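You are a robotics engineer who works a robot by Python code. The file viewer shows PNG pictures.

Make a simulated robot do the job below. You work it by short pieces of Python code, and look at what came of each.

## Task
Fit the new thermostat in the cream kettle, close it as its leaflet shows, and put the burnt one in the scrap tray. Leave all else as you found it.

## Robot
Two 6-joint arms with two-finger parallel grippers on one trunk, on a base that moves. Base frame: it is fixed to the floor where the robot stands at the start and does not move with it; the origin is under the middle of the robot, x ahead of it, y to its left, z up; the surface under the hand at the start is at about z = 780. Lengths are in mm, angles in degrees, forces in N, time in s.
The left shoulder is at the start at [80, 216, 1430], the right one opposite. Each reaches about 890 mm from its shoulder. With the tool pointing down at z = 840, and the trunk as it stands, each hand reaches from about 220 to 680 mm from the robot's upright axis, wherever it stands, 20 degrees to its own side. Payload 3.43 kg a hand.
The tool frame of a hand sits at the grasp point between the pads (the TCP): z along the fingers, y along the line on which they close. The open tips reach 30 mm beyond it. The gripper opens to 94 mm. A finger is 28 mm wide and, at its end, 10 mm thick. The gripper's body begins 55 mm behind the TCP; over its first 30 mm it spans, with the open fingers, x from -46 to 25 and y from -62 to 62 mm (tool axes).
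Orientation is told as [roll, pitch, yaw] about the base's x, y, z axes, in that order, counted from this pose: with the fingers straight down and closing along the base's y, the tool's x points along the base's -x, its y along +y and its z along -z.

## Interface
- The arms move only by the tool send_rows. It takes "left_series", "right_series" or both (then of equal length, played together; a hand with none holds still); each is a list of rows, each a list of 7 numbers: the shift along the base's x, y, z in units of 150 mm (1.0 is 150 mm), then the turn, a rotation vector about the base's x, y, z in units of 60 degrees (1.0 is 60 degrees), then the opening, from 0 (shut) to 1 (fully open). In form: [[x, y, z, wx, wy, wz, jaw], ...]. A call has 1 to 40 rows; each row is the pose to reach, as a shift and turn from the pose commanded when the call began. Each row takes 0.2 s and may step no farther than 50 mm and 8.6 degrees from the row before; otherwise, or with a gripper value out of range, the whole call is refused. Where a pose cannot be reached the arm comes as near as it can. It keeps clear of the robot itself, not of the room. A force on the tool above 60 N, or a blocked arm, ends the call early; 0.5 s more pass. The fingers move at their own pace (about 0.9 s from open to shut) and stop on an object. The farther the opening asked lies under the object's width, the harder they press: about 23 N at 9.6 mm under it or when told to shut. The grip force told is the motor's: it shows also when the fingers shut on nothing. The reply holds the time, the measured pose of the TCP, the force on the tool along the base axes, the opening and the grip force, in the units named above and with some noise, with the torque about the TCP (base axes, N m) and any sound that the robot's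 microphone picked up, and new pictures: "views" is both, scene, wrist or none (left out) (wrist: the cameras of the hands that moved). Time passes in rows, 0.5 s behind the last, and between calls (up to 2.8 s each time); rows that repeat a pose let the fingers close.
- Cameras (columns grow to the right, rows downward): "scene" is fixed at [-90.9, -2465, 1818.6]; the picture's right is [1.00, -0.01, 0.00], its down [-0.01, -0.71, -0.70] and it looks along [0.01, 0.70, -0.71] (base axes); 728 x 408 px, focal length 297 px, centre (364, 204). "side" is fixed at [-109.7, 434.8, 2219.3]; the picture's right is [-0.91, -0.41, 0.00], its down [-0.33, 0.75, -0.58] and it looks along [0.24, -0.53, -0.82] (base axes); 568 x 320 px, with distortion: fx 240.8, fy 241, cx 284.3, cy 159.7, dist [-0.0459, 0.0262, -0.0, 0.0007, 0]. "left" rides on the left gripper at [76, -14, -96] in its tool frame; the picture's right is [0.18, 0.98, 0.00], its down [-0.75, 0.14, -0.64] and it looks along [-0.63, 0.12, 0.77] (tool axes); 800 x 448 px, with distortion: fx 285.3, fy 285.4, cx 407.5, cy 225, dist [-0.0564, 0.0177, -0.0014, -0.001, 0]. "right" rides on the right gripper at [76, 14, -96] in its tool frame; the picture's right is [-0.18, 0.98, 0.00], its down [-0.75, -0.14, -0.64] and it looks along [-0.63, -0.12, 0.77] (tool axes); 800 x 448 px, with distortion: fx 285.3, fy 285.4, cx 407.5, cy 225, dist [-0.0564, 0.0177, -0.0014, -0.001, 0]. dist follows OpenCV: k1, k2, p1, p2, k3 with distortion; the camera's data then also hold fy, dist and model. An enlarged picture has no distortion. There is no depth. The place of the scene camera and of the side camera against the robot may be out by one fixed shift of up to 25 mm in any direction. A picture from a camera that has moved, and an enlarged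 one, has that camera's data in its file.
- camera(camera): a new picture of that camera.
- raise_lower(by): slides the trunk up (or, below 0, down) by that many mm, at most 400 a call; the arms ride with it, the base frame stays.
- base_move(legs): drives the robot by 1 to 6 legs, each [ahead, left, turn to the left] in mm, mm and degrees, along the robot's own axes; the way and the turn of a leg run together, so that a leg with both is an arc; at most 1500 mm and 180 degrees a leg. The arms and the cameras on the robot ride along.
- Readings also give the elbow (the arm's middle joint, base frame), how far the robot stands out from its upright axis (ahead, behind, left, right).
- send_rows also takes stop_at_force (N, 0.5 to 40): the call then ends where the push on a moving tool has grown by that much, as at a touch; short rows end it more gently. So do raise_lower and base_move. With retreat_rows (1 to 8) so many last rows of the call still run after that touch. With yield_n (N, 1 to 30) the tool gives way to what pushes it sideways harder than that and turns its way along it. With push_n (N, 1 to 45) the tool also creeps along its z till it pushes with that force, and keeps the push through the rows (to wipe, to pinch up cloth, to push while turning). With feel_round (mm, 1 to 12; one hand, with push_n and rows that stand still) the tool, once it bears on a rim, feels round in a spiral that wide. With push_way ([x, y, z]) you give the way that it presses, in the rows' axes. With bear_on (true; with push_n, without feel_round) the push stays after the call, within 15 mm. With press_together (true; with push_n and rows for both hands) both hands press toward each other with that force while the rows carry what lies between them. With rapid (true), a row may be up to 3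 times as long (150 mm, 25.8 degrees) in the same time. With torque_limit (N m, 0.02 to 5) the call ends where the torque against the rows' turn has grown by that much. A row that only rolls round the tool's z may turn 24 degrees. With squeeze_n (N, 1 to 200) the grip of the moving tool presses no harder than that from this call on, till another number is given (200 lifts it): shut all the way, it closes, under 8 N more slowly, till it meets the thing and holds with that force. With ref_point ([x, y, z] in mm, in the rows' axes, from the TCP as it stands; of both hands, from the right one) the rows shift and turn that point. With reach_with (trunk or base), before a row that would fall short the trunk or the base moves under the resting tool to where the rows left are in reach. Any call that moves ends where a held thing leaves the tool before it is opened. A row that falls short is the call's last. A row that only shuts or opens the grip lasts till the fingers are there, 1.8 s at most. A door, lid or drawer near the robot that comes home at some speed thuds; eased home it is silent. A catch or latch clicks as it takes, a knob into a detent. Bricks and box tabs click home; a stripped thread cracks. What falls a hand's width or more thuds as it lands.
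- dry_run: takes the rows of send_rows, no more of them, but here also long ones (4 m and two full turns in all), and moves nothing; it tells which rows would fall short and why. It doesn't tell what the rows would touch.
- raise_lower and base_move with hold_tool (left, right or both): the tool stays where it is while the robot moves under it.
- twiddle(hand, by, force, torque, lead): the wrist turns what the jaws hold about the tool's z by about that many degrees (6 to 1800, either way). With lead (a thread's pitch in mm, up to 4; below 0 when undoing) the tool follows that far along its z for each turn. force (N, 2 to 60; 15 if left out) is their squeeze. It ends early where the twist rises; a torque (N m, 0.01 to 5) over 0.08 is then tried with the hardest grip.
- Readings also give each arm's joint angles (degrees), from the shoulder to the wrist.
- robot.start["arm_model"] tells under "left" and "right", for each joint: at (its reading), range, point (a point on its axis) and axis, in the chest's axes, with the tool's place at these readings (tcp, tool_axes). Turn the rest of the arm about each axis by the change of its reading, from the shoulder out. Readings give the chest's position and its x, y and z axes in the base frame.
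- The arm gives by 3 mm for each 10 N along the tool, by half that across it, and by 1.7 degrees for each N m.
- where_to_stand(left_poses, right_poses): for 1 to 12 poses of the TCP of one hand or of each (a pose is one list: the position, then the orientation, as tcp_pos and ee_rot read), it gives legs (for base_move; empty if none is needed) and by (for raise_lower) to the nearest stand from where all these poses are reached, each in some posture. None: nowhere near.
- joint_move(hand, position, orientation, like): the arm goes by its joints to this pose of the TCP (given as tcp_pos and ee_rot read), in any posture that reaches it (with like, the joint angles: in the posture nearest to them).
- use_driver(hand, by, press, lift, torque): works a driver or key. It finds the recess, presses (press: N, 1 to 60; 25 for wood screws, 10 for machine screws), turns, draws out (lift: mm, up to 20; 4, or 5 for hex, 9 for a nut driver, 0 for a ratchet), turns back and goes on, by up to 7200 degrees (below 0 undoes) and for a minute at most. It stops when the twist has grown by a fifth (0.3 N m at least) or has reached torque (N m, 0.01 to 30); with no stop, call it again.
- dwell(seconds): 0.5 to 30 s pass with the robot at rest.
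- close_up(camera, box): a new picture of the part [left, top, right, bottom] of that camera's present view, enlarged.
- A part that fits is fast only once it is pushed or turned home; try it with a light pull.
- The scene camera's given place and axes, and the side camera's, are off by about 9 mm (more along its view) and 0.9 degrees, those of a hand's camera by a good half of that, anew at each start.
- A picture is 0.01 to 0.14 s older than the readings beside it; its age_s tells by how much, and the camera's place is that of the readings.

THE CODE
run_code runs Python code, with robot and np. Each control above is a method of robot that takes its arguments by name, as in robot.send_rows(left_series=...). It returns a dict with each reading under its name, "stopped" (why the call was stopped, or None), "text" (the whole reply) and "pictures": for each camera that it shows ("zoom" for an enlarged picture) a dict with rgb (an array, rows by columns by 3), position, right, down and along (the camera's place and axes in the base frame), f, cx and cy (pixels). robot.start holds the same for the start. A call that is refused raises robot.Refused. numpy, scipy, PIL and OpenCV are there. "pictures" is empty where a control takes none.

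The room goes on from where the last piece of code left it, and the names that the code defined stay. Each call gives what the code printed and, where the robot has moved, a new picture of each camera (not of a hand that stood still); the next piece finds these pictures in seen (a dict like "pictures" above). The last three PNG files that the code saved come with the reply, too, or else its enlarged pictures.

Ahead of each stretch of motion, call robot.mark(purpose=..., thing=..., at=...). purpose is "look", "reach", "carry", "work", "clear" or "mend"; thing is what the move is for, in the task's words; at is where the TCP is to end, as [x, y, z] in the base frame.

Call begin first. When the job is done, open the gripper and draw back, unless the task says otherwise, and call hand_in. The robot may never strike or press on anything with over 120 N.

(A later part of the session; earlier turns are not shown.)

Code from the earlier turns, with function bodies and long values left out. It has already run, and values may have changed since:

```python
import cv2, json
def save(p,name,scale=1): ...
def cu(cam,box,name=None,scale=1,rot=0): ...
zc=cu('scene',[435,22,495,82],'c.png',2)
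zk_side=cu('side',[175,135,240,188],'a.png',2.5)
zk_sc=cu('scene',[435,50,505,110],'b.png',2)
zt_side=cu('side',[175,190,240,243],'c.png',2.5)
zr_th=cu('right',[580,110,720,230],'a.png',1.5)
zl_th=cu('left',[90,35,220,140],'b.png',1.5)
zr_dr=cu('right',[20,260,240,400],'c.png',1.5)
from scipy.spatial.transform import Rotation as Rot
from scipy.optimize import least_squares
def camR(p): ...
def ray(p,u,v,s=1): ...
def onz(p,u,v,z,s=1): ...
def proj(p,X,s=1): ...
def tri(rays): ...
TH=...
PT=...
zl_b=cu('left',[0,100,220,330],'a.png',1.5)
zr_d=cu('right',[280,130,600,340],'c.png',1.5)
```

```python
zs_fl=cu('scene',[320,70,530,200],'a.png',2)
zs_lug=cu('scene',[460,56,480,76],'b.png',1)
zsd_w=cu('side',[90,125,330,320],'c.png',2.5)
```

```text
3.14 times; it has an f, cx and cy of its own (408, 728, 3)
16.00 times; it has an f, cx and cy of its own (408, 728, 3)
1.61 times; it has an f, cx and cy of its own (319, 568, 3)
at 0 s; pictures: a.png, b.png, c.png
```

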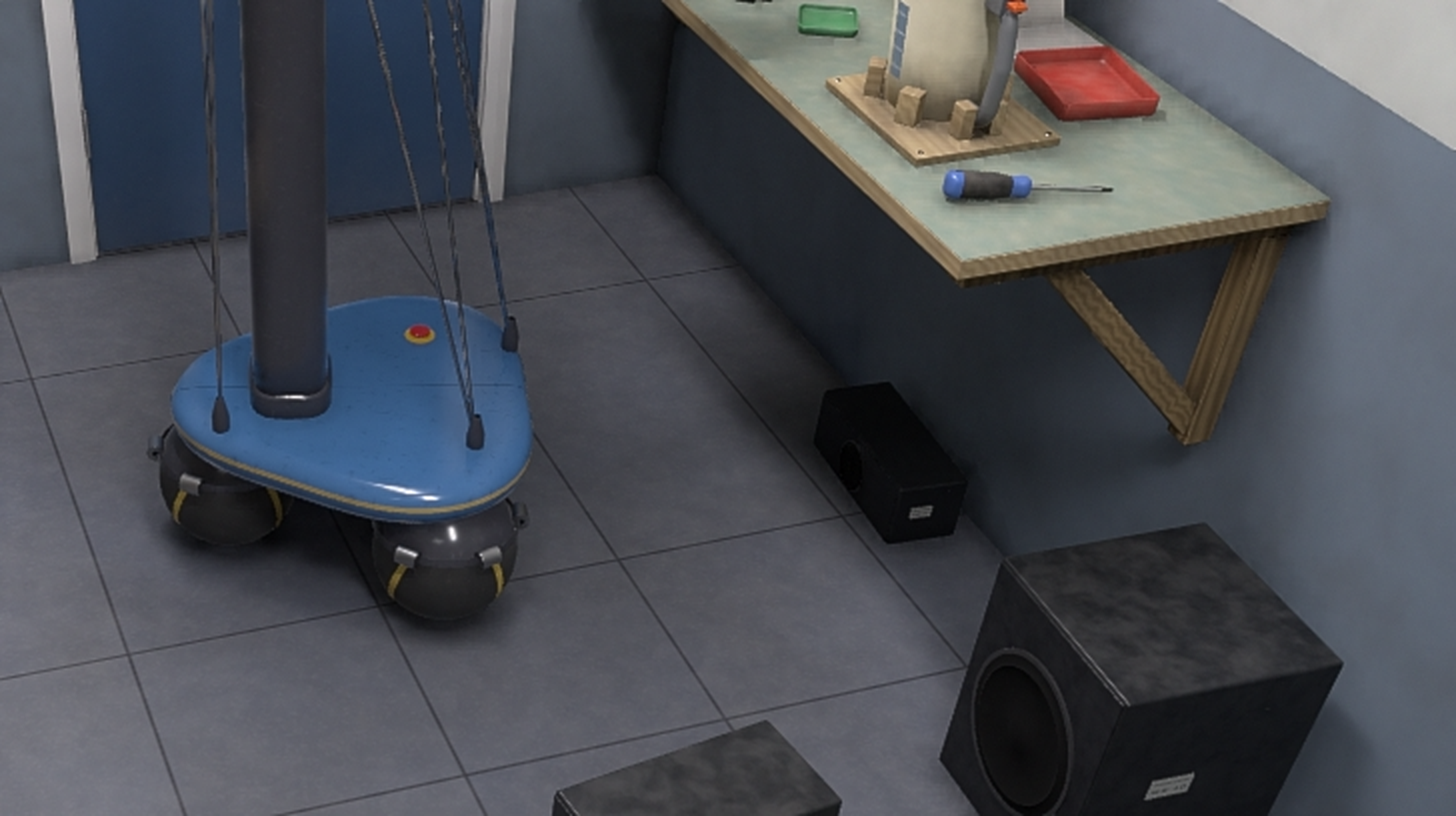

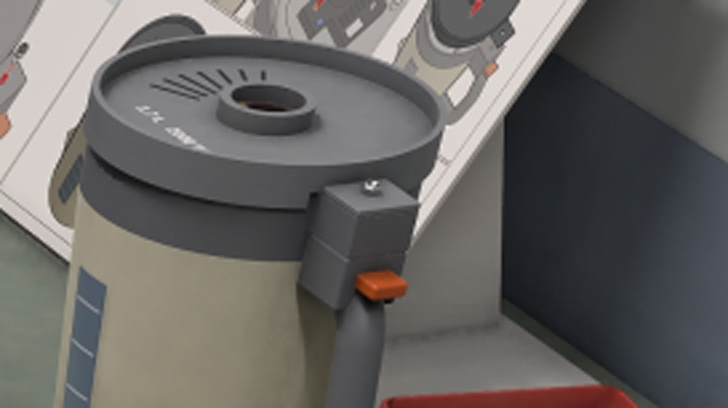

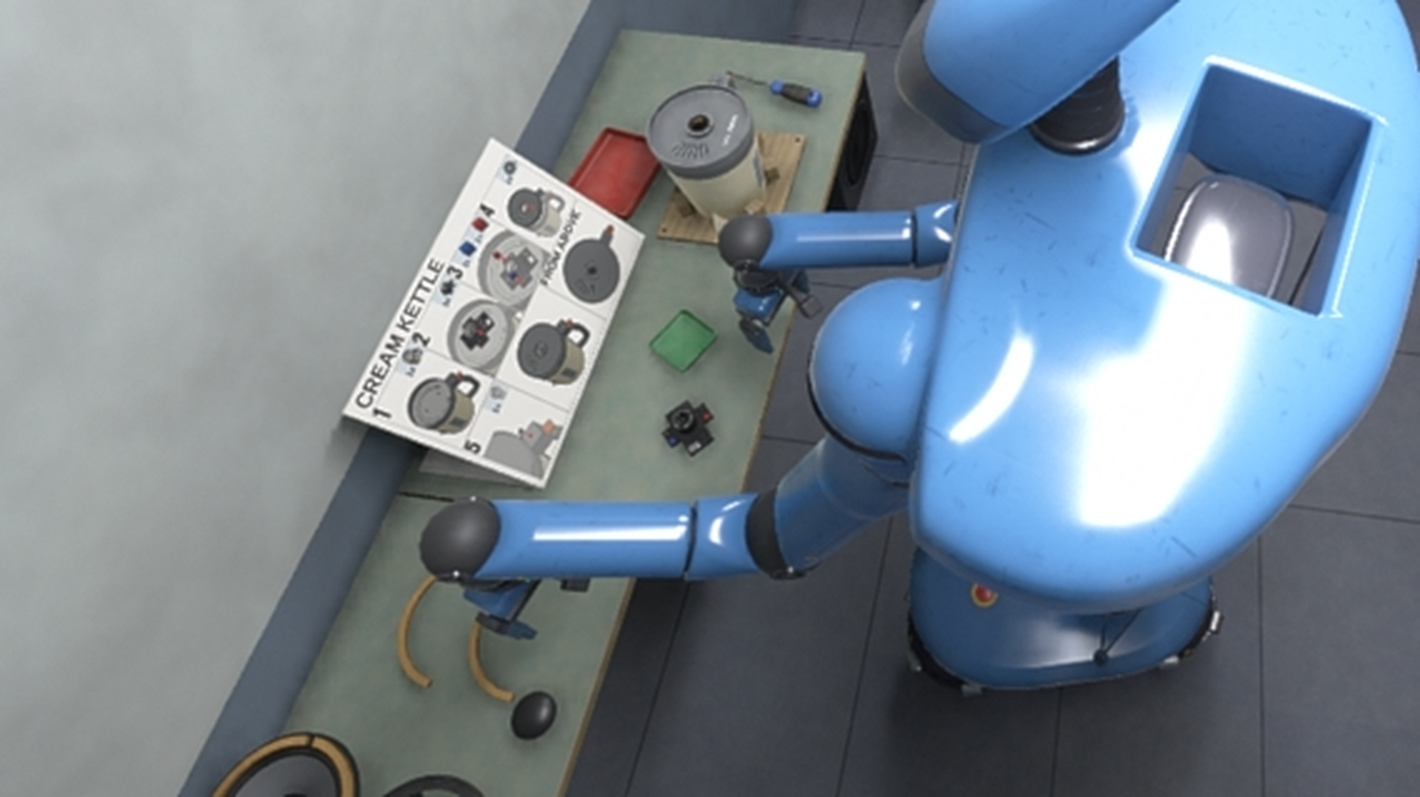

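```python
for i in range(3):
    r=robot.camera(camera='right'); p=r['pictures']['right']; print(r.keys(),p['position'],p['along']*1000)
zr_f1=cu('right',[250,170,350,270],'a.png',1.5)
zr_f2=cu('right',[500,135,600,235],'b.png',1.5)
zr_f3=cu('right',[150,120,730,420],'c.png',1.75)
```

```text
dict_keys(['stopped', 'text', 'taken', 'pictures']) [384.1  23.6 996.3] [ 630.8 -117.  -767.1]
dict_keys(['stopped', 'text', 'taken', 'pictures']) [384.1  23.6 996.3] [ 630.8 -117.  -767.1]
dict_keys(['stopped', 'text', 'taken', 'pictures']) [384.1  23.6 996.3] [ 630.8 -117.  -767.1]
4.41 times; it has an f, cx and cy of its own (448, 800, 3)
4.36 times; it has an f, cx and cy of its own (448, 800, 3)
1.32 times; it has an f, cx and cy of its own (448, 800, 3)
at 0 s; pictures: a.png, b.png, c.png
```

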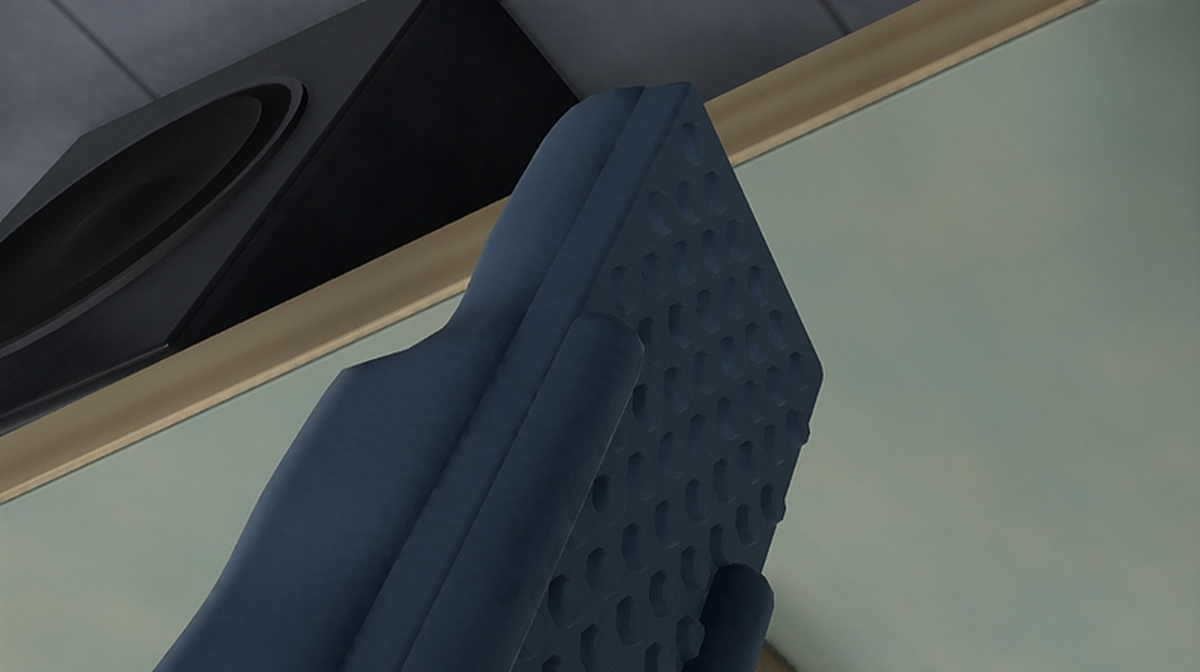

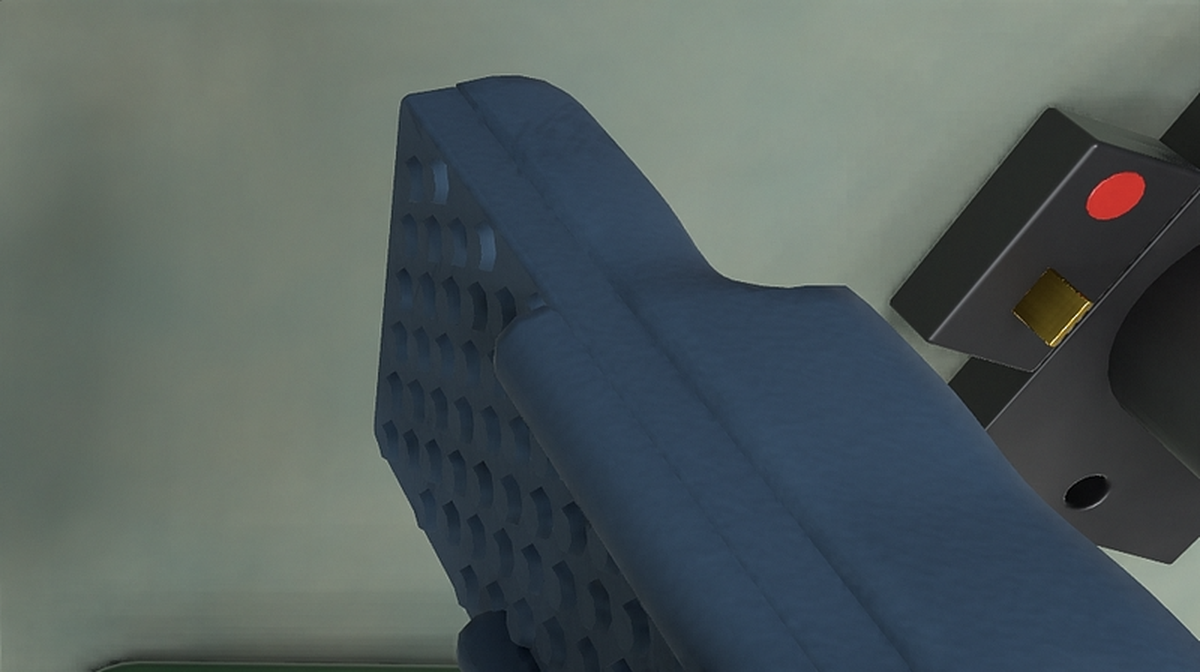

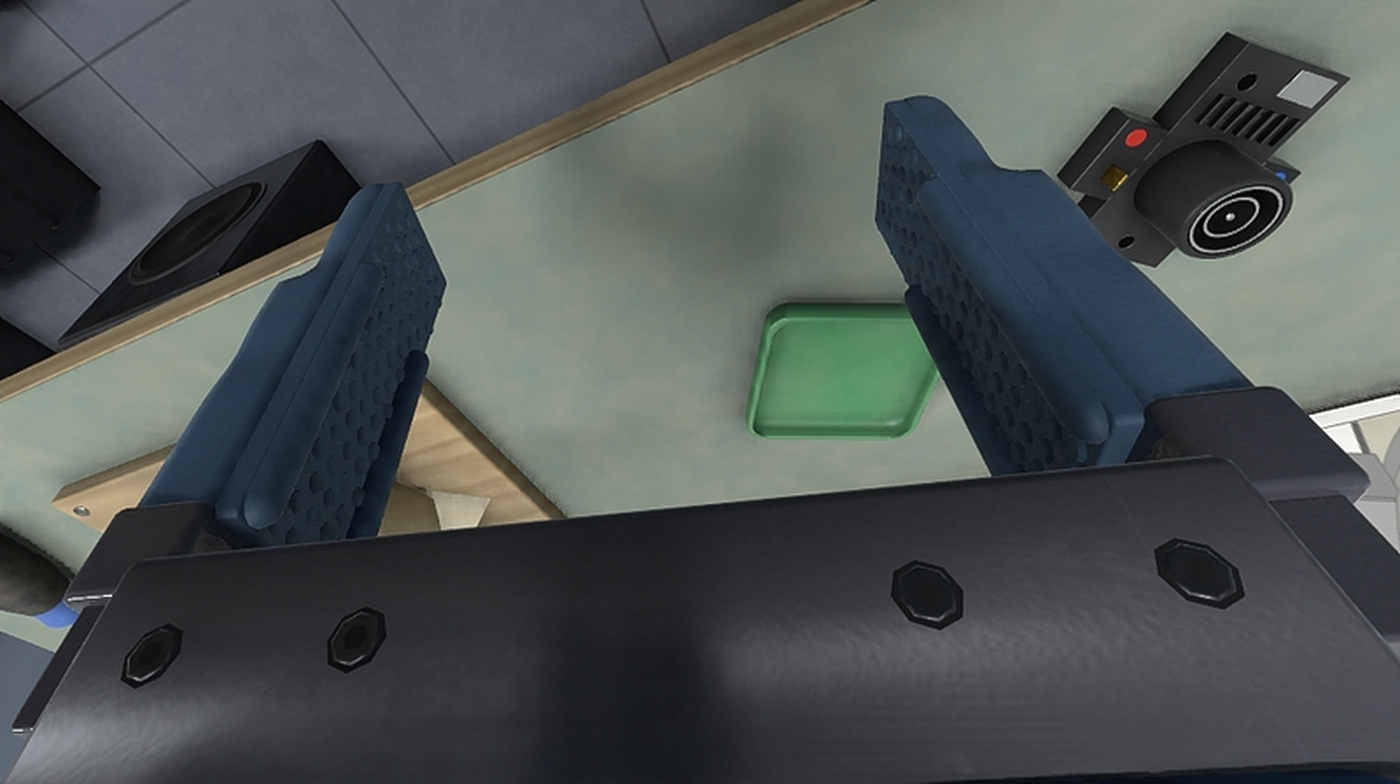

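```python
zl_f1=cu('left',[240,135,340,235],'a.png',1.5)
zl_f2=cu('left',[460,170,560,270],'b.png',1.5)
zl_f3=cu('left',[100,120,680,420],'c.png',1.75)
print(zl_f1['position'])
```

```text
4.40 times; it has an f, cx and cy of its own (448, 800, 3)
4.40 times; it has an f, cx and cy of its own (448, 800, 3)
1.32 times; it has an f, cx and cy of its own (448, 800, 3)
[ 411.1  431.2 1089.5]
at 0 s; pictures: a.png, b.png, c.png
```

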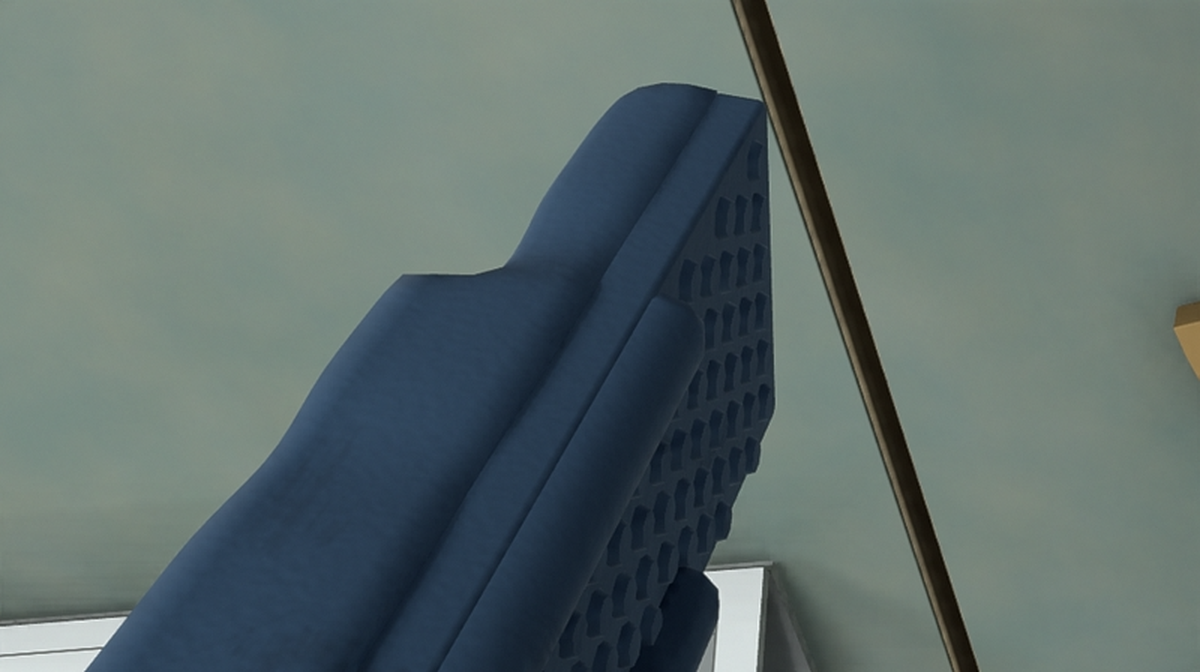

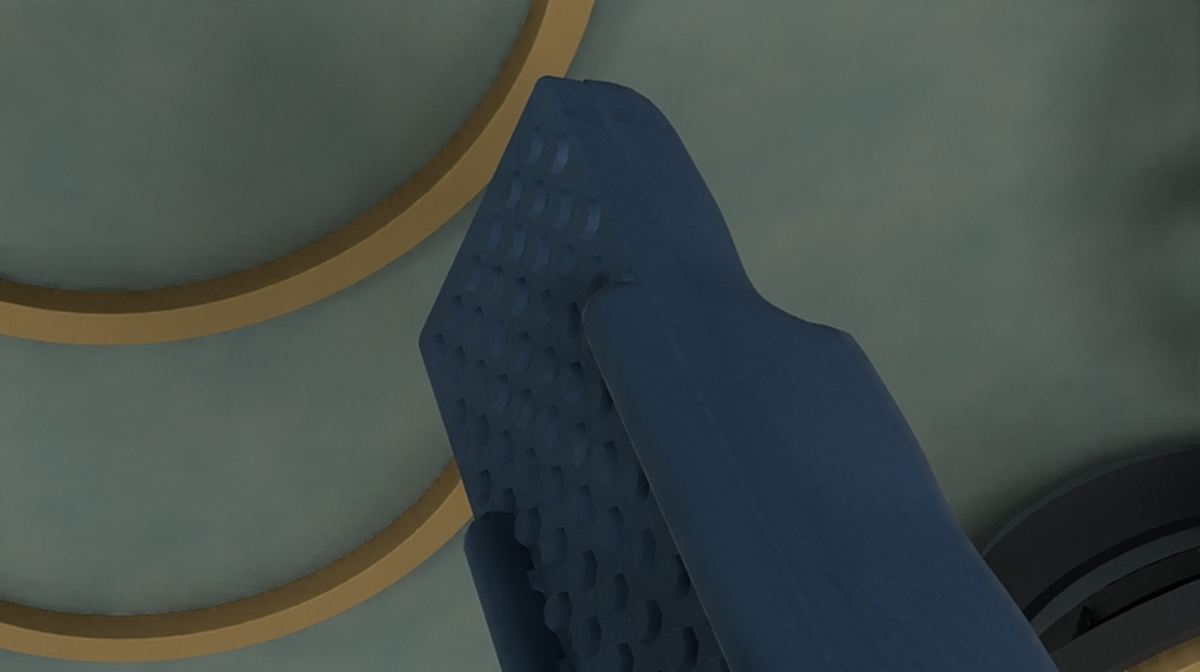

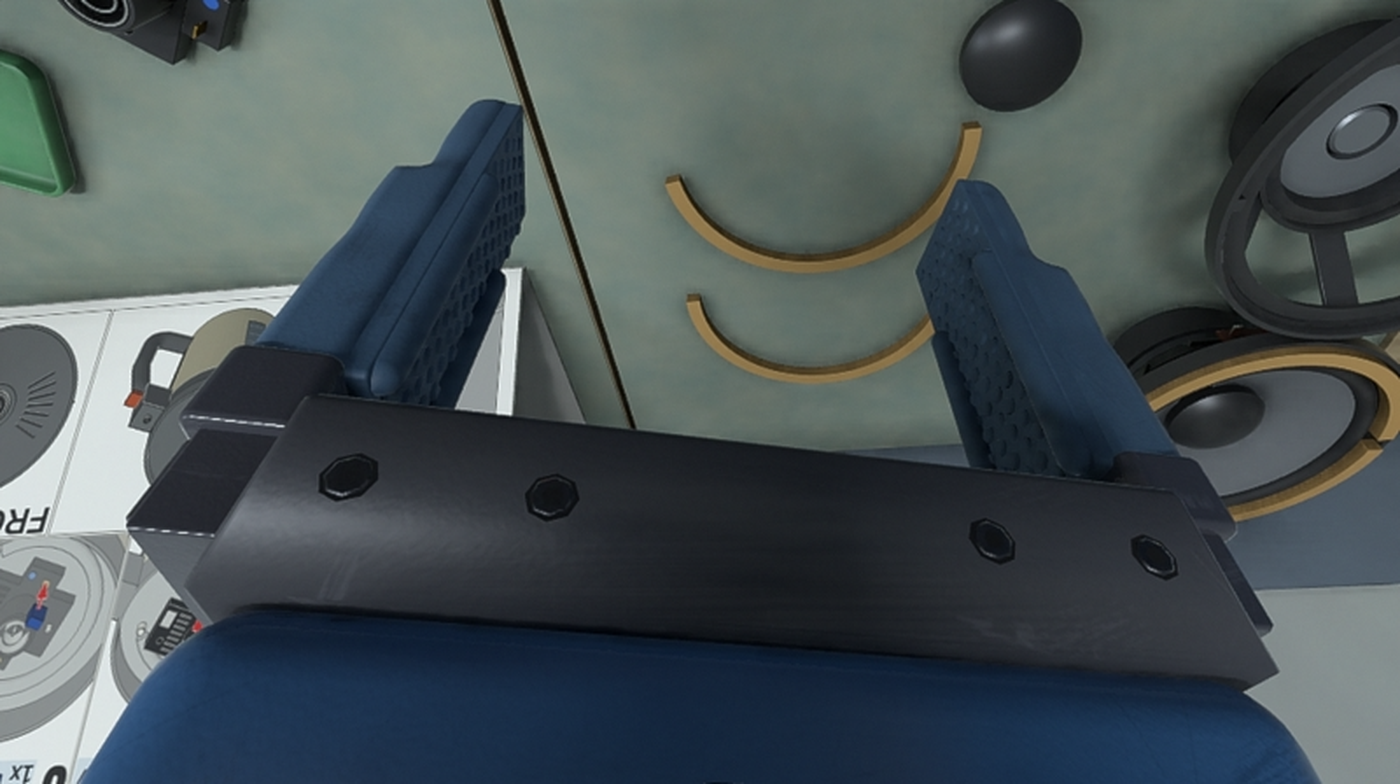

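```python
R0=np.diag([-1.,1,-1])
def rpy2R(r): return Rot.from_euler('xyz',r,degrees=True).as_matrix()@R0
def R2rpy(R): return Rot.from_matrix(R@R0).as_euler('xyz',degrees=True)
def rv(v): return Rot.from_rotvec(np.radians(v)).as_matrix()
print(R0@camR(zr_f1)); print(R0@camR(zl_f1))
def mount(sg):
    al=np.array([-0.6308,-0.117*sg,0.7671]); al/=np.linalg.norm(al)
    ri=np.cross([0,0,1.],al); ri/=np.linalg.norm(ri); ri*=np.sign(ri[1])
    return np.array([76,14.*sg,-96]),np.array([ri,np.cross(al,ri),al]).T
NOM={'right':mount(1),'left':mount(-1)}
np.set_printoptions(precision=4); print(NOM, R0@camR(zl_f1)); np.set_printoptions(precision=2)
def nrm(p,u,v,s):
    u=(u+.5)/s-.5; v=(v+.5)/s-.5
    if 'dist' in p:
        K=np.array([[p['f'],0,p['cx']],[0,p.get('fy',p['f']),p['cy']],[0,0,1]])
        return cv2.undistortPoints(np.array([[[u,v]]],float),K,np.array(p['dist'],float))[0,0]
    return np.array([(u-p['cx'])/p['f'],(v-p['cy'])/p['f']])
FO={'right':[('tn',-1,nrm(zr_f1,692,81,1.5)),('tf',-1,nrm(zr_f1,824,374,1.5)),('st',-1,nrm(zr_f1,343,369,1.5)),
 ('tn',1,nrm(zr_f2,402,95,1.5)),('tf',1,nrm(zr_f2,374,432,1.5)),('st',1,nrm(zr_f2,846,286,1.5)),
 ('s2',-1,nrm(zr_f3,152,655.5,1.75)),('s1',-1,nrm(zr_f3,357,639,1.75)),('s1',1,nrm(zr_f3,927,594,1.75)),('s2',1,nrm(zr_f3,1198.5,572.5,1.75))],
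 'left':[('tn',-1,nrm(zl_f1,766,100,1.5)),('tf',-1,nrm(zl_f1,775,410,1.5)),('st',-1,nrm(zl_f1,403,275,1.5)),
 ('tn',1,nrm(zl_f2,541,74,1.5)),('tf',1,nrm(zl_f2,418,341,1.5)),('st',1,nrm(zl_f2,850,333,1.5)),
 ('s2',-1,nrm(zl_f3,349,476.5,1.75)),('s1',-1,nrm(zl_f3,552,497,1.75)),('s1',1,nrm(zl_f3,992,541,1.75)),('s2',1,nrm(zl_f3,1154,557,1.75))]}
G0=np.array([14,47,30, 14,64,8, 25.5,26,45,-65.])
def fpt(g,k,sg):
    return {'tn':[g[0],sg*g[1],g[2]],'tf':[-g[0],sg*g[1],g[2]],'st':[g[3],sg*g[4],g[5]],'s1':[g[6],sg*g[7],g[9]],'s2':[g[6],sg*g[8],g[9]]}[k]
def fres(cor,g):
    out=[]
    for h in FO:
        t=NOM[h][0]+cor[h][:3]; R=rv(cor[h][3:])@NOM[h][1]
        for k,sg,xy in FO[h]:
            c=R.T@(np.array(fpt(g,k,sg))-t); out+=list((c[:2]/c[2]-xy)/0.0012)
    out+=[(g[0]-14)/.3,(g[1]-47)/.3,(g[2]-30)/.5,(g[6]-25.3)/1.]
    return out
def f(x):
    cor={'right':x[:6],'left':x[6:12]}
    return fres(cor,x[12:])+list(x[:12]/np.array([3,3,3,.35,.35,.35]*2))
s=least_squares(f,np.r_[np.zeros(12),G0]); print(s.x[:6],s.x[6:12],s.x[12:]); print(np.array(s.fun)); print(np.sqrt(np.diag(np.linalg.inv(s.jac.T@s.jac))))
```

```text
[[-0.18 -0.75 -0.63]
 [ 0.98 -0.14 -0.12]
 [-0.   -0.64  0.77]]
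[[ 0.18 -0.75 -0.63]
 [ 0.98  0.14  0.12]
 [ 0.   -0.64  0.77]]
{'right': (array([ 76.,  14., -96.]), array([[-0.1824, -0.7542, -0.6308],
       [ 0.9832, -0.1399, -0.117 ],
       [-0.    , -0.6415,  0.7671]])), 'left': (array([ 76., -14., -96.]), array([[ 0.1824, -0.7542, -0.6308],
       [ 0.9832,  0.1399,  0.117 ],
       [-0.    , -0.6415,  0.7671]]))} [[ 0.1844 -0.7534 -0.6312]
 [ 0.9828  0.1414  0.1184]
 [ 0.     -0.6422  0.7665]]
[-2.3  -5.7  10.84 -0.02  0.2  -0.26] [ 4.01 -0.18 -0.73  0.04 -0.19  0.04] [ 13.58  47.38  29.72  14.08  60.89   0.21  24.47  21.24  38.75 -63.76]
[ 0.11 -0.41  0.39 -0.6   0.08  0.36 -0.09 -0.17 -0.01  0.8  -0.14 -0.24  0.22  0.02 -0.3   0.33 -0.04 -0.07  0.01 -0.18 -0.16  0.33 -0.07  0.16 -0.03 -0.24
  0.04 -0.17 -0.08 -0.09  0.07  0.2  -0.03  0.03  0.15 -0.17 -0.19 -0.13  0.18  0.19 -1.39  1.26 -0.56 -0.83 -0.77 -1.9   3.61 -0.05  0.58 -0.76  1.34 -0.06
 -0.24  0.13 -0.54  0.12]
[0.58 0.16 0.84 0.04 0.22 0.07 0.64 0.26 0.9  0.07 0.22 0.08 0.1  0.27 0.49 0.5  0.59 0.87 0.56 0.24 0.43 0.74]
at 0 s; pictures: none, as the robot has not moved
```

```python
COR={'right':s.x[:6].copy(),'left':s.x[6:12].copy(),'side':np.zeros(6),'scene':np.zeros(6)}; G=s.x[12:].copy()
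def toolpose(p,h):
    Rt=camR(p)@NOM[h][1].T; return np.array(p['position'])-Rt@NOM[h][0],Rt
def campose(p,h,cor,dp=np.zeros(6)):
    if h in NOM:
        t,Rt=toolpose(p,h); t=t+dp[:3]; Rt=rv(dp[3:])@Rt
        return t+Rt@(NOM[h][0]+cor[h][:3]),Rt@rv(cor[h][3:])@NOM[h][1]
    return np.array(p['position'])+cor[h][:3],rv(cor[h][3:])@camR(p)
DP={}
def pkey(p,h): return (h,)+tuple(np.round(p['position'],1))
def C(p,h):
    q=dict(p); o,R=campose(p,h,COR,DP.get(pkey(p,h),np.zeros(6))); q.update(position=o,right=R[:,0],down=R[:,1],along=R[:,2]); return q
OBS=[]
def add(p,h,s,**pts):
    for k,(u,v) in pts.items(): OBS.append((k,h,p,nrm(p,u,v,s),max(1.0/s,0.6)/p['f']))
for k,(a,b,c) in TH.items():
    add(zr_th,'right',1.5,**{'n_'+k:a}); add(zl_th,'left',1.5,**{'n_'+k:b})
    if c and k in('pin','red','holeA'): add(zt_side,'side',2.5,**{'n_'+k:c})
add(zl_th,'left',1.5,n_blue=(792,463)); add(zt_side,'side',2.5,n_blue=(594,653),lf_c=(298,26))
add(zl_b,'left',1.5,b_fl=(51,369),lf_lr=(149,408),lf_c=(282,517),lf_s=(171,525),lf_ll=(928,348))
add(zk_side,'side',2.5,b_fl=(561,700),b_nr=(1056,364),lf_lr=(486,720),lf_s=(345,729),screw=(758,141),hub=(688,304),d_tip=(790,115),d_hole=(1105,196),t_nr=(1306,42),spout=(752,709))
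add(zk_sc,'scene',2,b_nl=(355,446),b_nr=(533,602),b_fr=(810,561),lf_ll=(333,153),n_pin=(177,205),screw=(735,202),hub=(645,128),d_tip=(951,683),d_hole=(617,643))
add(zc,'scene',2,lf_tl=(689,84),lf_tr=(1070,298))
add(zsd_w,'side',2.5,lf_tl=(342,413),lf_tr=(492,138),t_fr=(622,30),a1=(430,684),a2=(511,697))
add(zs_fl,'scene',2,t_nr=(960,264),t_fr=(1329,201))
add(zr_dr,'right',1.5,b_nr=(841,291),t_nr=(156,319),d_hole=(571,421))
add(zr_d,'right',1.5,spout=(318,595))
OBS=[o for o in OBS if o[0] not in('a1','a2')]
PTS={}
def ba(extra=None,verbose=True):
    global G
    names=sorted({o[0] for o in OBS}); keys=sorted({pkey(o[2],o[1]) for o in OBS if o[1] in NOM})
    cams=['right','left','side','scene']
    for n in names:
        if n not in PTS:
            rs=[]
            for k,h,p,xy,sg in OBS:
                if k==n:
                    o,R=campose(p,h,COR); d=R@np.r_[xy,1]; rs.append((o,d/np.linalg.norm(d)))
            PTS[n]=tri(rs)[0] if len({tuple(r[0]) for r in rs})>1 else rs[0][0]+rs[0][1]*(800-rs[0][0][2])/rs[0][1][2]
    x0=np.r_[np.concatenate([COR[c] for c in cams]),G,np.concatenate([DP.get(k,np.zeros(6)) for k in keys]),np.concatenate([PTS[n] for n in names])]
    groups={}
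    for i,(k,h,p,xy,sg) in enumerate(OBS): groups.setdefault(pkey(p,h),[]).append(i)
    XY=np.array([o[3] for o in OBS]); SG=np.array([o[4] for o in OBS]); IDX=np.array([names.index(o[0]) for o in OBS])
    def un(x):
        cor={c:x[6*i:6*i+6] for i,c in enumerate(cams)}; g=x[24:34]
        dp={k:x[34+6*i:40+6*i] for i,k in enumerate(keys)}; X=x[34+6*len(keys):].reshape(-1,3)
        return cor,g,dp,X
    def f(x):
        cor,g,dp,X=un(x); res=np.zeros((len(OBS),2))
        for key,ii in groups.items():
            o,R=campose(OBS[ii[0]][2],key[0],cor,dp.get(key,np.zeros(6)))
            c=(X[IDX[ii]]-o)@R; res[ii]=(c[:,:2]/c[:,2:]-XY[ii])/SG[ii,None]
        out=list(res.ravel())+fres(cor,g)
        for c in cams: out+=list(cor[c]/(np.array([6,6,6,.4,.4,.4]) if c in NOM else np.array([17,17,17,.7,.7,.7])))
        for k in keys: out+=list(dp[k]/np.array([.6,.6,.6,.08,.08,.08]))
        if extra: out+=extra(dict(zip(names,X)))
        return np.array(out)
    s=least_squares(f,x0,loss='soft_l1',f_scale=2)
    cor,g,dp,X=un(s.x); COR.update(cor); G=g; DP.update(dp); PTS.update(dict(zip(names,X)))
    sd=np.sqrt(np.diag(np.linalg.pinv(s.jac.T@s.jac))); c2,_,_,X2=un(sd)
    if verbose:
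        for c in cams: print(c,COR[c],'+-',c2[c])
        res=s.fun[:2*len(OBS)].reshape(-1,2)
        print('big res',[(o[0],o[1],r.round(1).tolist()) for o,r in zip(OBS,res) if np.abs(r).max()>2])
    return dict(zip(names,X2))
def extra(P):
    o=[(P['b_nl'][2]-P['b_nr'][2])/.2,(P['b_fl'][2]-P['b_nr'][2])/.2,(P['b_fr'][2]-P['b_nr'][2])/.2,(P['t_nr'][2]-P['n_c1b'][2])/.7,(P['t_fr'][2]-P['n_c1b'][2])/.7]
    o+=list((P['b_nl']+P['b_fr']-P['b_nr']-P['b_fl'])[:2]/.5)
    return o
sd=ba(extra)
for n in sd: print(n,PTS[n],sd[n])
```

```text
right [-2.38 -5.75 11.57 -0.01  0.12 -0.29] +- [0.61 0.15 0.95 0.04 0.2  0.06]
left [ 3.92 -0.11  0.04  0.05 -0.28  0.06] +- [0.67 0.23 1.01 0.06 0.19 0.07]
side [ -4.21   3.25 -17.58   0.04  -0.33  -0.6 ] +- [5.76 6.84 6.2  0.26 0.23 0.11]
scene [  6.84 -10.68   6.75  -0.36  -0.32  -0.19] +- [ 8.86 10.21  8.44  0.14  0.18  0.16]
big res [('t_nr', 'scene', [2.3, -2.3])]
b_fl [762.06 -74.51 791.83] [1.66 1.28 1.4 ]
b_fr [ 821.23 -275.24  791.82] [1.99 2.24 1.4 ]
b_nl [ 592.93 -124.39  791.82] [1.44 1.94 1.4 ]
b_nr [ 652.08 -325.12  791.82] [1.57 2.   1.39]
d_hole [ 672.56 -412.62  810.62] [1.66 2.44 1.38]
d_tip [ 862.12 -409.6   786.03] [2.12 2.46 1.66]
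hub [ 701.25 -181.9   992.55] [1.84 1.61 1.56]
lf_c [793.21  50.47 840.66] [1.81 1.22 1.71]
lf_ll [675.31 348.37 784.12] [1.57 0.79 1.69]
lf_lr [791.43 -54.59 785.19] [1.92 1.51 1.83]
lf_s [810.13  -7.21 840.36] [1.87 1.34 1.71]
lf_tl [ 817.47  390.34 1043.23] [2.25 2.02 1.95]
lf_tr [ 934.01  -12.64 1045.18] [2.5  2.27 1.92]
n_blue [542.07 217.71 788.52] [1.04 1.01 1.72]
n_c1 [489.38 190.03 788.47] [0.89 0.57 1.22]
n_c1b [489.31 190.19 778.96] [0.91 0.58 1.23]
n_c2 [506.53 225.25 788.49] [0.9  0.57 1.23]
n_holeA [502.16 194.28 788.65] [0.9  0.57 1.22]
n_lab1 [500.64 208.73 789.31] [0.9  0.57 1.22]
n_lab2 [506.71 221.18 789.38] [0.91 0.57 1.22]
n_lab3 [514.58 217.68 789.38] [0.91 0.57 1.23]
n_lab4 [508.38 204.91 789.44] [0.91 0.57 1.22]
n_pin [536.96 188.38 810.49] [0.91 0.56 1.21]
n_red [516.25 166.39 788.96] [0.92 0.56 1.23]
n_wing [509.21 162.67 788.65] [0.92 0.57 1.23]
screw [ 727.87 -271.16  987.15] [1.96 1.86 1.57]
spout [ 680.34 -105.12  790.75] [1.84 1.21 1.83]
t_fr [1115.81 -423.96  779.01] [3.26 3.45 1.41]
t_nr [ 647.44 -561.7   778.56] [1.74 3.18 1.36]
at 0 s; pictures: none, as the robot has not moved
```

```python
S=C(zk_side,'side'); SC=C(zk_sc,'scene')
print('tray',[onz(S,*uv,803,2.5) for uv in [(345,316),(418,648),(196,532)]],[onz(SC,*uv,803,2) for uv in [(738,384),(948,372),(1053,480),(842,497)]])
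print('dish',[onz(C(zt_side,'side'),*uv,791,2.5) for uv in [(636,166),(762,262),(632,400),(503,300)]])
print('cover rim',[onz(S,*uv,993,2.5) for uv in [(494,345),(883,275),(720,156),(660,464)]])
print('hub',[onz(S,*uv,992.5,2.5) for uv in [(635,315),(742,297),(697,263),(680,348)]])
print('driver',[onz(S,*uv,794,2.5) for uv in [(1146,217),(1098,205),(997,176),(953,163),(790,115),(1122,178),(1110,245),(1060,160),(1050,228),(1003,153),(992,198),(980,143),(972,194)]])
print('driver sc',[onz(SC,*uv,794,2) for uv in [(583,672),(626,672),(733,676),(775,677)]])
AM=robot.start['arm_model']
def fk(h,q):
    m=AM[h]; R=np.eye(3); t=np.zeros(3); pts=[]
    for i in range(7):
        P=np.array(m['point'][i]); pts.append(R@P+t)
        if i==2: continue
        Ri=rv(np.array(m['axis'][i])*(q[i]-m['at'][i])); t=t+R@(P-Ri@P); R=R@Ri
    return R@np.array(m['tcp'])+t,R@np.array(m['tool_axes']).T,pts
JI=[0,1,3,4,5,6]
def ik(h,P,R,base,q0=None):
    Rb=rv([0,0,base[2]]); o=np.array([base[0],base[1],base[3]]); Pc=Rb.T@(np.array(P)-o); Rc=Rb.T@R
    rg=np.array(AM[h]['range'])[JI]; q0=np.array(AM[h]['at'] if q0 is None else q0,float)
    def full(x): q=np.zeros(7); q[JI]=x; return q
    def f(x):
        p,r,_=fk(h,full(x)); return np.r_[p-Pc,Rot.from_matrix(r@Rc.T).as_rotvec()*200]
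    s=least_squares(f,np.clip(q0[JI],rg[:,0]+.5,rg[:,1]-.5),bounds=(rg[:,0],rg[:,1]))
    q=full(s.x); return q.round(1),round(float(np.linalg.norm(s.fun)),1),(Rb@fk(h,q)[2][3]+o).round()
for base in [(130,-120,0),(170,-170,8),(190,-210,16),(200,-260,16),(190,-330,16)]:
    print(base,'edge dist',462.4-base[0]*.959-base[1]*.282)
    for h,nm,P,z in [('left','screw',(728,-271,1165),1500),('right','screw',(728,-271,1165),1500),('right','kettle',(701,-182,985),1500),('right','kettle hi',(701,-182,1080),1500),('left','kettle',(701,-182,985),1500),('right','drv',(735,-412,815),1400),('right','tray',(870,-130,850),1300),('right','new',(537,188,830),1350),('left','new',(537,188,830),1430)]:
        print('  ',h,nm,*ik(h,P,R0,base+(z,)))
```

```text
tray [array([ 978.2 , -207.28,  803.  ]), array([830.94, -67.23, 803.  ]), array([964.28, -77.91, 803.  ])] [array([833.66, -65.14, 803.  ]), array([965.67, -48.48, 803.  ]), array([ 981.6 , -196.72,  803.  ]), array([ 852.62, -218.36,  803.  ])]
dish [array([648.86,  33.67, 791.  ]), array([573.49,  49.75, 791.  ]), array([588.52, 123.43, 791.  ]), array([664.61, 107.98, 791.  ])]
cover rim [array([ 763.4 , -131.95,  993.  ]), array([ 634.29, -227.15,  993.  ]), array([ 734.11, -254.14,  993.  ]), array([ 665.4 , -109.28,  993.  ])]
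hub [array([ 718.74, -168.43,  992.5 ]), array([ 682.81, -194.1 ,  992.5 ]), array([ 710.45, -201.68,  992.5 ]), array([ 691.62, -161.58,  992.5 ])]
driver [array([ 656.89, -419.15,  794.  ]), array([ 682.69, -416.27,  794.  ]), array([ 738.67, -412.23,  794.  ]), array([ 763.4 , -410.65,  794.  ]), array([ 856.17, -404.65,  794.  ]), array([ 680.42, -435.89,  794.  ]), array([ 664.4 , -396.88,  794.  ]), array([ 714.95, -433.59,  794.  ]), array([ 697.16, -394.31,  794.  ]), array([ 743.68, -426.14,  794.  ]), array([ 733.58, -399.19,  794.  ]), array([ 757.76, -427.12,  794.  ]), array([ 744.11, -397.42,  794.  ])]
driver sc [array([ 658.67, -411.6 ,  794.  ]), array([ 682.05, -411.72,  794.  ]), array([ 739.05, -416.61,  794.  ]), array([ 761.56, -417.87,  794.  ])]
(130, -120, 0) edge dist 371.56999999999994
   left screw [ -35.3   55.1    0.    49.9    0.  -105.    35.3] 0.0 [ 470.  -88. 1323.]
   right screw [  -7.1   31.9    0.    90.2   -0.  -115.     7.1] 34.5 [ 431. -308. 1212.]
   right kettle [-17.4  26.5   0.   69.6   0.  -96.2  17.4] 0.0 [ 396. -277. 1192.]
   right kettle hi [ -17.4   28.7    0.    83.3    0.  -112.    17.4] 0.0 [ 407. -274. 1200.]
   left kettle [-29.5  36.9   0.   52.    0.  -89.   29.5] 0.0 [ 425.  -26. 1233.]
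   right drv [  8.3  32.3   0.   47.3  -0.  -79.6  -8.3] 0.0 [ 433. -368. 1114.]
   right tray [-17.3  63.8   0.   12.5   0.  -69.3  17.3] 36.3 [ 536. -234. 1174.]
   right new [-58.   56.9   0.   12.5   0.  -68.1  58. ] 6.9 [ 381.  -61. 1184.]
   left new [ 15.8  -2.4   0.   93.4   0.  -91.  -15.8] 0.0 [ 231.  102. 1067.]
(170, -170, 8) edge dist 347.31
   left screw [ -40.6   48.3    0.    63.3    0.  -111.7   32.6] 0.0 [ 468. -105. 1287.]
   right screw [  -4.7   19.4    0.   108.3   -0.  -115.    12.7] 55.0 [ 430. -338. 1171.]
   right kettle [ -16.3   17.5    0.    83.5    0.  -101.    24.3] 0.0 [ 411. -313. 1166.]
   right kettle hi [ -16.3   20.     0.    96.4    0.  -115.    24.3] 6.8 [ 424. -307. 1172.]
   left kettle [-34.1  30.9   0.   62.5   0.  -93.4  26.1] 0.0 [ 414.  -41. 1208.]
   right drv [ 12.9  16.9   0.   71.7  -0.  -88.7  -5. ] 0.0 [ 420. -385. 1064.]
   right tray [-14.3  63.1   0.   12.5  -0.  -75.6  22.3] 0.2 [ 594. -243. 1170.]
   right new [-57.3  56.9   0.   12.5   0.  -68.1  65.3] 6.6 [ 414.  -78. 1183.]
   left new [ 14.8  -1.6   0.   92.5   0.  -90.9 -22.8] 0.0 [ 244.   65. 1067.]
(190, -210, 16) edge dist 339.40999999999997
   left screw [ -45.1   46.8    0.    66.3    0.  -113.1   29.1] 0.0 [ 460. -122. 1279.]
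   right screw [  -1.2   12.     0.   118.1   -0.  -115.    17.2] 63.3 [ 433. -362. 1153.]
   right kettle [ -13.7   12.3    0.    90.7    0.  -103.1   29.6] 0.0 [ 425. -339. 1154.]
   right kettle hi [ -13.7   14.3    0.   104.    -0.  -115.    29.6] 14.6 [ 435. -333. 1158.]
   left kettle [-38.2  30.1   0.   63.8   0.  -93.9  22.2] 0.0 [ 405.  -61. 1205.]
   right drv [ 18.3   8.6   0.   83.2  -0.  -91.7  -2.3] 0.0 [ 417. -399. 1047.]
   right tray [-10.   45.9   0.   47.2  -0.  -93.1  26. ] 0.0 [ 583. -270. 1075.]
   right new [-54.1  57.    0.   12.5   0.  -67.8  70.1] 8.8 [ 436.  -91. 1184.]
   left new [ 11.1   2.5   0.   87.9   0.  -90.4 -27.1] 0.0 [ 254.   43. 1070.]
(200, -260, 16) edge dist 343.92
   left screw [ -41.2   40.8    0.    76.4    0.  -115.    25.2] 13.2 [ 457. -144. 1250.]
   right screw [  -8.    13.5    0.   116.1   -0.  -115.    24. ] 61.8 [ 446. -396. 1156.]
   right kettle [ -19.8   15.3    0.    86.6    0.  -101.9   35.8] 0.0 [ 443. -368. 1160.]
   right kettle hi [ -19.8   17.7    0.    99.6    0.  -115.    35.8] 10.3 [ 454. -360. 1166.]
   left kettle [-33.4  25.1   0.   72.    0.  -97.1  17.4] 0.0 [ 396.  -87. 1188.]
   right drv [ 11.2   7.1   0.   85.   -0.  -92.1   4.8] 0.0 [ 417. -439. 1045.]
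   right tray [-14.6  50.5   0.   38.3   0.  -88.8  30.6] 0.0 [ 597. -291. 1098.]
   right new [-56.4  57.8   0.   12.5   0.  -63.1  72.4] 38.4 [ 435. -134. 1188.]
   left new [ 18.4   5.2   0.   84.6   0.  -89.9 -34.4] 0.0 [ 275.    9. 1073.]
(190, -330, 16) edge dist 373.25
   left screw [ -34.1   37.3    0.    81.8    0.  -115.    18.1] 22.4 [ 444. -178. 1235.]
   right screw [ -15.3   21.3    0.   105.6   -0.  -115.    31.3] 52.3 [ 468. -429. 1176.]
   right kettle [-25.6  24.1   0.   73.5   0.  -97.6  41.6] 0.0 [ 462. -394. 1185.]
   right kettle hi [ -25.6   26.6    0.    86.8    0.  -113.4   41.6] 0.0 [ 472. -385. 1193.]
   left kettle [-25.3  23.9   0.   73.8   0.  -97.7   9.3] 0.0 [ 386. -130. 1184.]
   right drv [  1.8  10.7   0.   80.4  -0.  -91.1  14.2] 0.0 [ 427. -490. 1051.]
   right tray [-19.3  63.5   0.   12.5   0.  -72.3  35.3] 19.1 [ 604. -318. 1172.]
   right new [-57.3  58.8   0.   12.5   0.  -56.   73.3] 87.1 [ 421. -200. 1194.]
   left new [ 25.2  13.9   0.   73.3   0.  -87.2 -41.2] 0.0 [ 300.  -20. 1087.]
at 0 s; pictures: none, as the robot has not moved
```

```python
CMD={'left':[np.array([488.1,446,995.]),R0.copy(),1.0],'right':[np.array([460.5,9.1,900.6]),R0.copy(),1.0]}
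LAST=robot.start
def Ryaw(y): return rpy2R([0,0,y])
def meas(h,r=None):
    r=r or LAST; return np.array(r[h+'_tcp_pos'],float),rpy2R(r[h+'_ee_rot'])
def show(r,hs=('left','right')):
    print('t',r['time'],'stopped',r['stopped'],'chest',r['chest position'],'base',r['robot x, y, heading'])
    for h in hs: print(h,r[h+'_tcp_pos'],r[h+'_ee_rot'],'F',r[h+'_contact_force'],'T',r[h+'_torque'],'w',r[h+'_width'],'g',r[h+'_grip_force'],'q',r[h+'_joint angles'])
    known=('time:','left_','right_','trunk travel','robot x','stands out','chest ')
    std=['tcp_pos','ee_rot','contact_force:','torque:','width:','grip_force:','joint angles','elbow']
    for l in r['text'].split('\n'):
        if not l.startswith(known) or (l.startswith(('left_','right_')) and not any(k in l for k in std)): print('  >',l)
def dense(h,wps,blend=True):
    # wps: list of (P,R,jaw) ; None keeps. returns dense samples with rounded corners
    P,R,j=CMD[h]; Ps=[P];Rs=[R];js=[j]
    for w in wps:
        P2=P if w[0] is None else np.array(w[0],float); R2=R if w[1] is None else w[1]; j2=j if w[2] is None else w[2]
        dv=Rot.from_matrix(R2@R.T).as_rotvec(); L=max(np.linalg.norm(P2-P),np.degrees(np.linalg.norm(dv))*50/8.6); n=max(int(L),4)
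        for a in np.arange(1,n+1)/n: Ps.append(P+(P2-P)*a); Rs.append(Rot.from_rotvec(dv*a).as_matrix()@R); js.append(j+(j2-j)*a)
        P,R,j=P2,R2,j2
    Ps=np.array(Ps); Q=Rot.from_matrix(np.array(Rs)).as_quat()
    for i in range(1,len(Q)):
        if Q[i]@Q[i-1]<0: Q[i]*=-1
    if blend and len(wps)>1:
        W=int(25 if blend is True else blend); P2=Ps.copy();Q2=Q.copy()
        for i in range(len(Ps)):
            k=min(W,i,len(Ps)-1-i); P2[i]=Ps[i-k:i+k+1].mean(0); Q2[i]=Q[i-k:i+k+1].mean(0)
        Ps,Q=P2,Q2
    return Ps,Q,np.array(js)
def plan(left=None,right=None,step=40,blend=True,n=None):
    D={h:dense(h,w,blend) for h,w in(('left',left),('right',right)) if w}
    Ls={}
    for h,(Ps,Q,js) in D.items():
        r=Rot.from_quat(Q); d=np.maximum(np.linalg.norm(np.diff(Ps,axis=0),axis=1),np.degrees((r[1:]*r[:-1].inv()).magnitude())*50/8.6)+1e-6
        Ls[h]=np.r_[0,np.cumsum(d)]
    L=max(v[-1] for v in Ls.values())
    if n is None: n=int(np.ceil(L/step+2))
    v=np.minimum(1,np.minimum(np.arange(n)+1,n-np.arange(n))/3.); a=np.cumsum(v)/v.sum()
    out={}
    for h,(Ps,Q,js) in D.items():
        s=a*Ls[h][-1]; I=lambda A:np.array([np.interp(s,Ls[h],A[:,k]) for k in range(A.shape[1])]).T
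        out[h]=list(zip(I(Ps),Rot.from_quat(I(Q)).as_matrix(),I(js[:,None])[:,0]))
    return out
def torows(h,poses):
    P,R,_=CMD[h]
    return [[float(x) for x in np.r_[(np.array(p)-P)/150,np.degrees(Rot.from_matrix(r@R.T).as_rotvec())/60,np.clip(j,0,1)]] for p,r,j in poses]
def play(pl,dry=False,quiet=False,**kw):
    global LAST
    a={h+'_series':torows(h,p) for h,p in pl.items()}
    if dry:
        r=robot.dry_run(**a); print(len(list(a.values())[0]),'rows;',r['text']); return r
    r=robot.send_rows(**a,**kw); LAST=r
    for h,p in pl.items():
        CMD[h]=[np.array(p[-1][0],float),p[-1][1],p[-1][2]]
        if r['stopped'] or 'push_n' in kw or 'yield_n' in kw: CMD[h][0]=meas(h)[0]; print('(CMD reset to measured)')
    if not quiet: show(r,list(pl))
    return r
def go(left=None,right=None,step=40,blend=True,n=None,dry=False,**kw): return play(plan(left,right,step,blend,n),dry,**kw)
def grip(h,j,**kw): return play({h:[(CMD[h][0],CMD[h][1],j)]},**kw)
r=go(right=[((535,-365,920),Ryaw(-7),0.75)],dry=True); print(r.keys())
base=(160,-130,8,1450)
for az in (90,70,50):
  for P in [(520,-170,960),(540,-260,960)]:
    zt=np.array([np.cos(np.radians(az)),np.sin(np.radians(az)),0]); xt=np.array([0,0,1.]); Rr=np.array([xt,np.cross(zt,xt),zt]).T
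    print(az,P,ik('right',P,Rr,base,[10,0,0,90,60,-70,0]),ik('right',P,Rr,base,[10,0,0,90,-60,-70,0]),ik('left',np.array(P)+[0,0,53]+zt*18,Ryaw(0),base))
```

```text
12 rows; every row is in reach
dict_keys(['stopped', 'text', 'every row is in reach', 'pictures'])
90 (520, -170, 960) (array([ 17.6, -11.9,   0. ,  84.9,  87.2, -99.2,  72.8]), 0.0, array([ 231., -326., 1088.])) (array([ 17.6, -11.9,   0. ,  84.9,  87.2, -99.2,  72.8]), 0.0, array([ 231., -326., 1088.])) (array([ -46.4,    8.6,    0. ,  109. ,    0. , -115. ,   38.4]), 11.0, array([ 280.,   38., 1097.]))
90 (540, -260, 960) (array([  34.1,   -4.6,    0. ,   78. ,   82. , -114.9,   71.7]), 0.0, array([ 276., -336., 1086.])) (array([  34.1,   -4.6,    0. ,   78. ,   82. , -114.9,   71.7]), 0.0, array([ 276., -336., 1086.])) (array([ -53.5,   21.2,    0. ,   92.1,    0. , -113.4,   45.5]), 0.0, array([ 325.,  -24., 1126.]))
70 (520, -170, 960) (array([ 17.5, -22.4,   0. ,  92.8,  93.5, -80.1,  70.2]), 0.0, array([ 167., -315., 1101.])) (array([ -41.3,  -37.1,    0. ,  103.1, -164. ,  -21.5,  -15.4]), 112.9, array([ 146., -476., 1139.])) (array([ -46. ,    9.5,    0. ,  107.8,    0. , -115. ,   38. ]), 10.2, array([ 285.,   35., 1099.]))
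70 (540, -260, 960) (array([  38.9,  -15. ,    0. ,   87.5,   86.7, -100.4,   72.2]), 0.0, array([ 219., -303., 1090.])) (array([ -32.9,  -41.5,    0. ,  103.9, -164. ,  -25.4,  -15.1]), 159.7, array([ 108., -472., 1154.])) (array([ -53. ,   22. ,    0. ,   90.9,    0. , -113. ,   45. ]), 0.0, array([ 329.,  -26., 1128.]))
50 (520, -170, 960) (array([  5.4, -31.3,   0. ,  97.6, 110.2, -51.7,  59.2]), 0.0, array([ 112., -340., 1121.])) (array([ -35.3,  -35.7,    0. ,  101. , -164. ,  -23.9,  -14.7]), 55.6, array([ 137., -457., 1134.])) (array([ -45.9,   10.6,    0. ,  106.5,    0. , -115. ,   37.9]), 9.2, array([ 290.,   31., 1101.]))
50 (540, -260, 960) (array([ 39.3, -25.3,   0. ,  94.6,  93.1, -81.9,  69.1]), 0.0, array([ 165., -270., 1107.])) (array([ -24.8,  -39.4,    0. ,  102.7, -164. ,  -25.2,  -14.8]), 104.3, array([ 100., -442., 1147.])) (array([ -52.8,   23. ,    0. ,   89.5,    0. , -112.4,   44.8]), 0.0, array([ 333.,  -29., 1131.]))
at 0 s; pictures: scene, side
```

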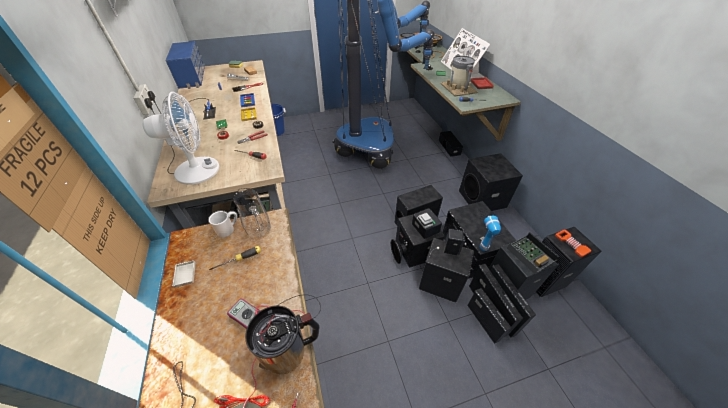

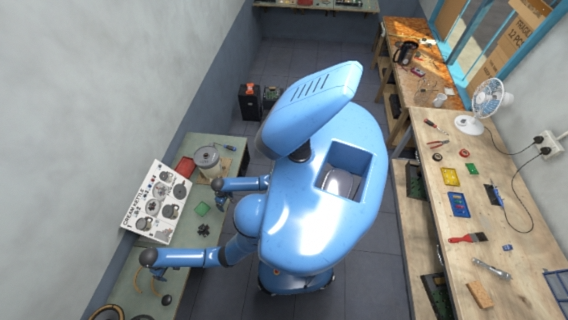

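```python
robot.mark(purpose='reach',thing='screwdriver',at=[742,-412,815])
r=go(right=[((535,-365,920),Ryaw(-7),0.7)],views='both')
pA=r['pictures']['right']
zA1=cu('right',[250,180,560,330],'a.png',1.5)
zA2=cu('right',[560,170,800,400],'b.png',1.5)
```

```text
t 3.0 stopped None chest [0.7, 0.2, 1430.4] base [4.3, -3.7, -0.3]
right [532.2, -365.8, 920.7] [-0.1, 0.1, -6.8] F [0.1, -0.1, -0.2] T [0.0, -0.03, 0.01] w 67.1 g 0.0 q [18.4, 20.0, 0.0, 80.8, 0.0, -100.8, -11.6]
  > right joints allow a turn about the tool's z of: [180.0, -160.0]
2.52 times; it has an f, cx and cy of its own (448, 800, 3)
1.86 times; it has an f, cx and cy of its own (448, 800, 3)
at 3 s; pictures: scene, right, side, a.png, b.png
```

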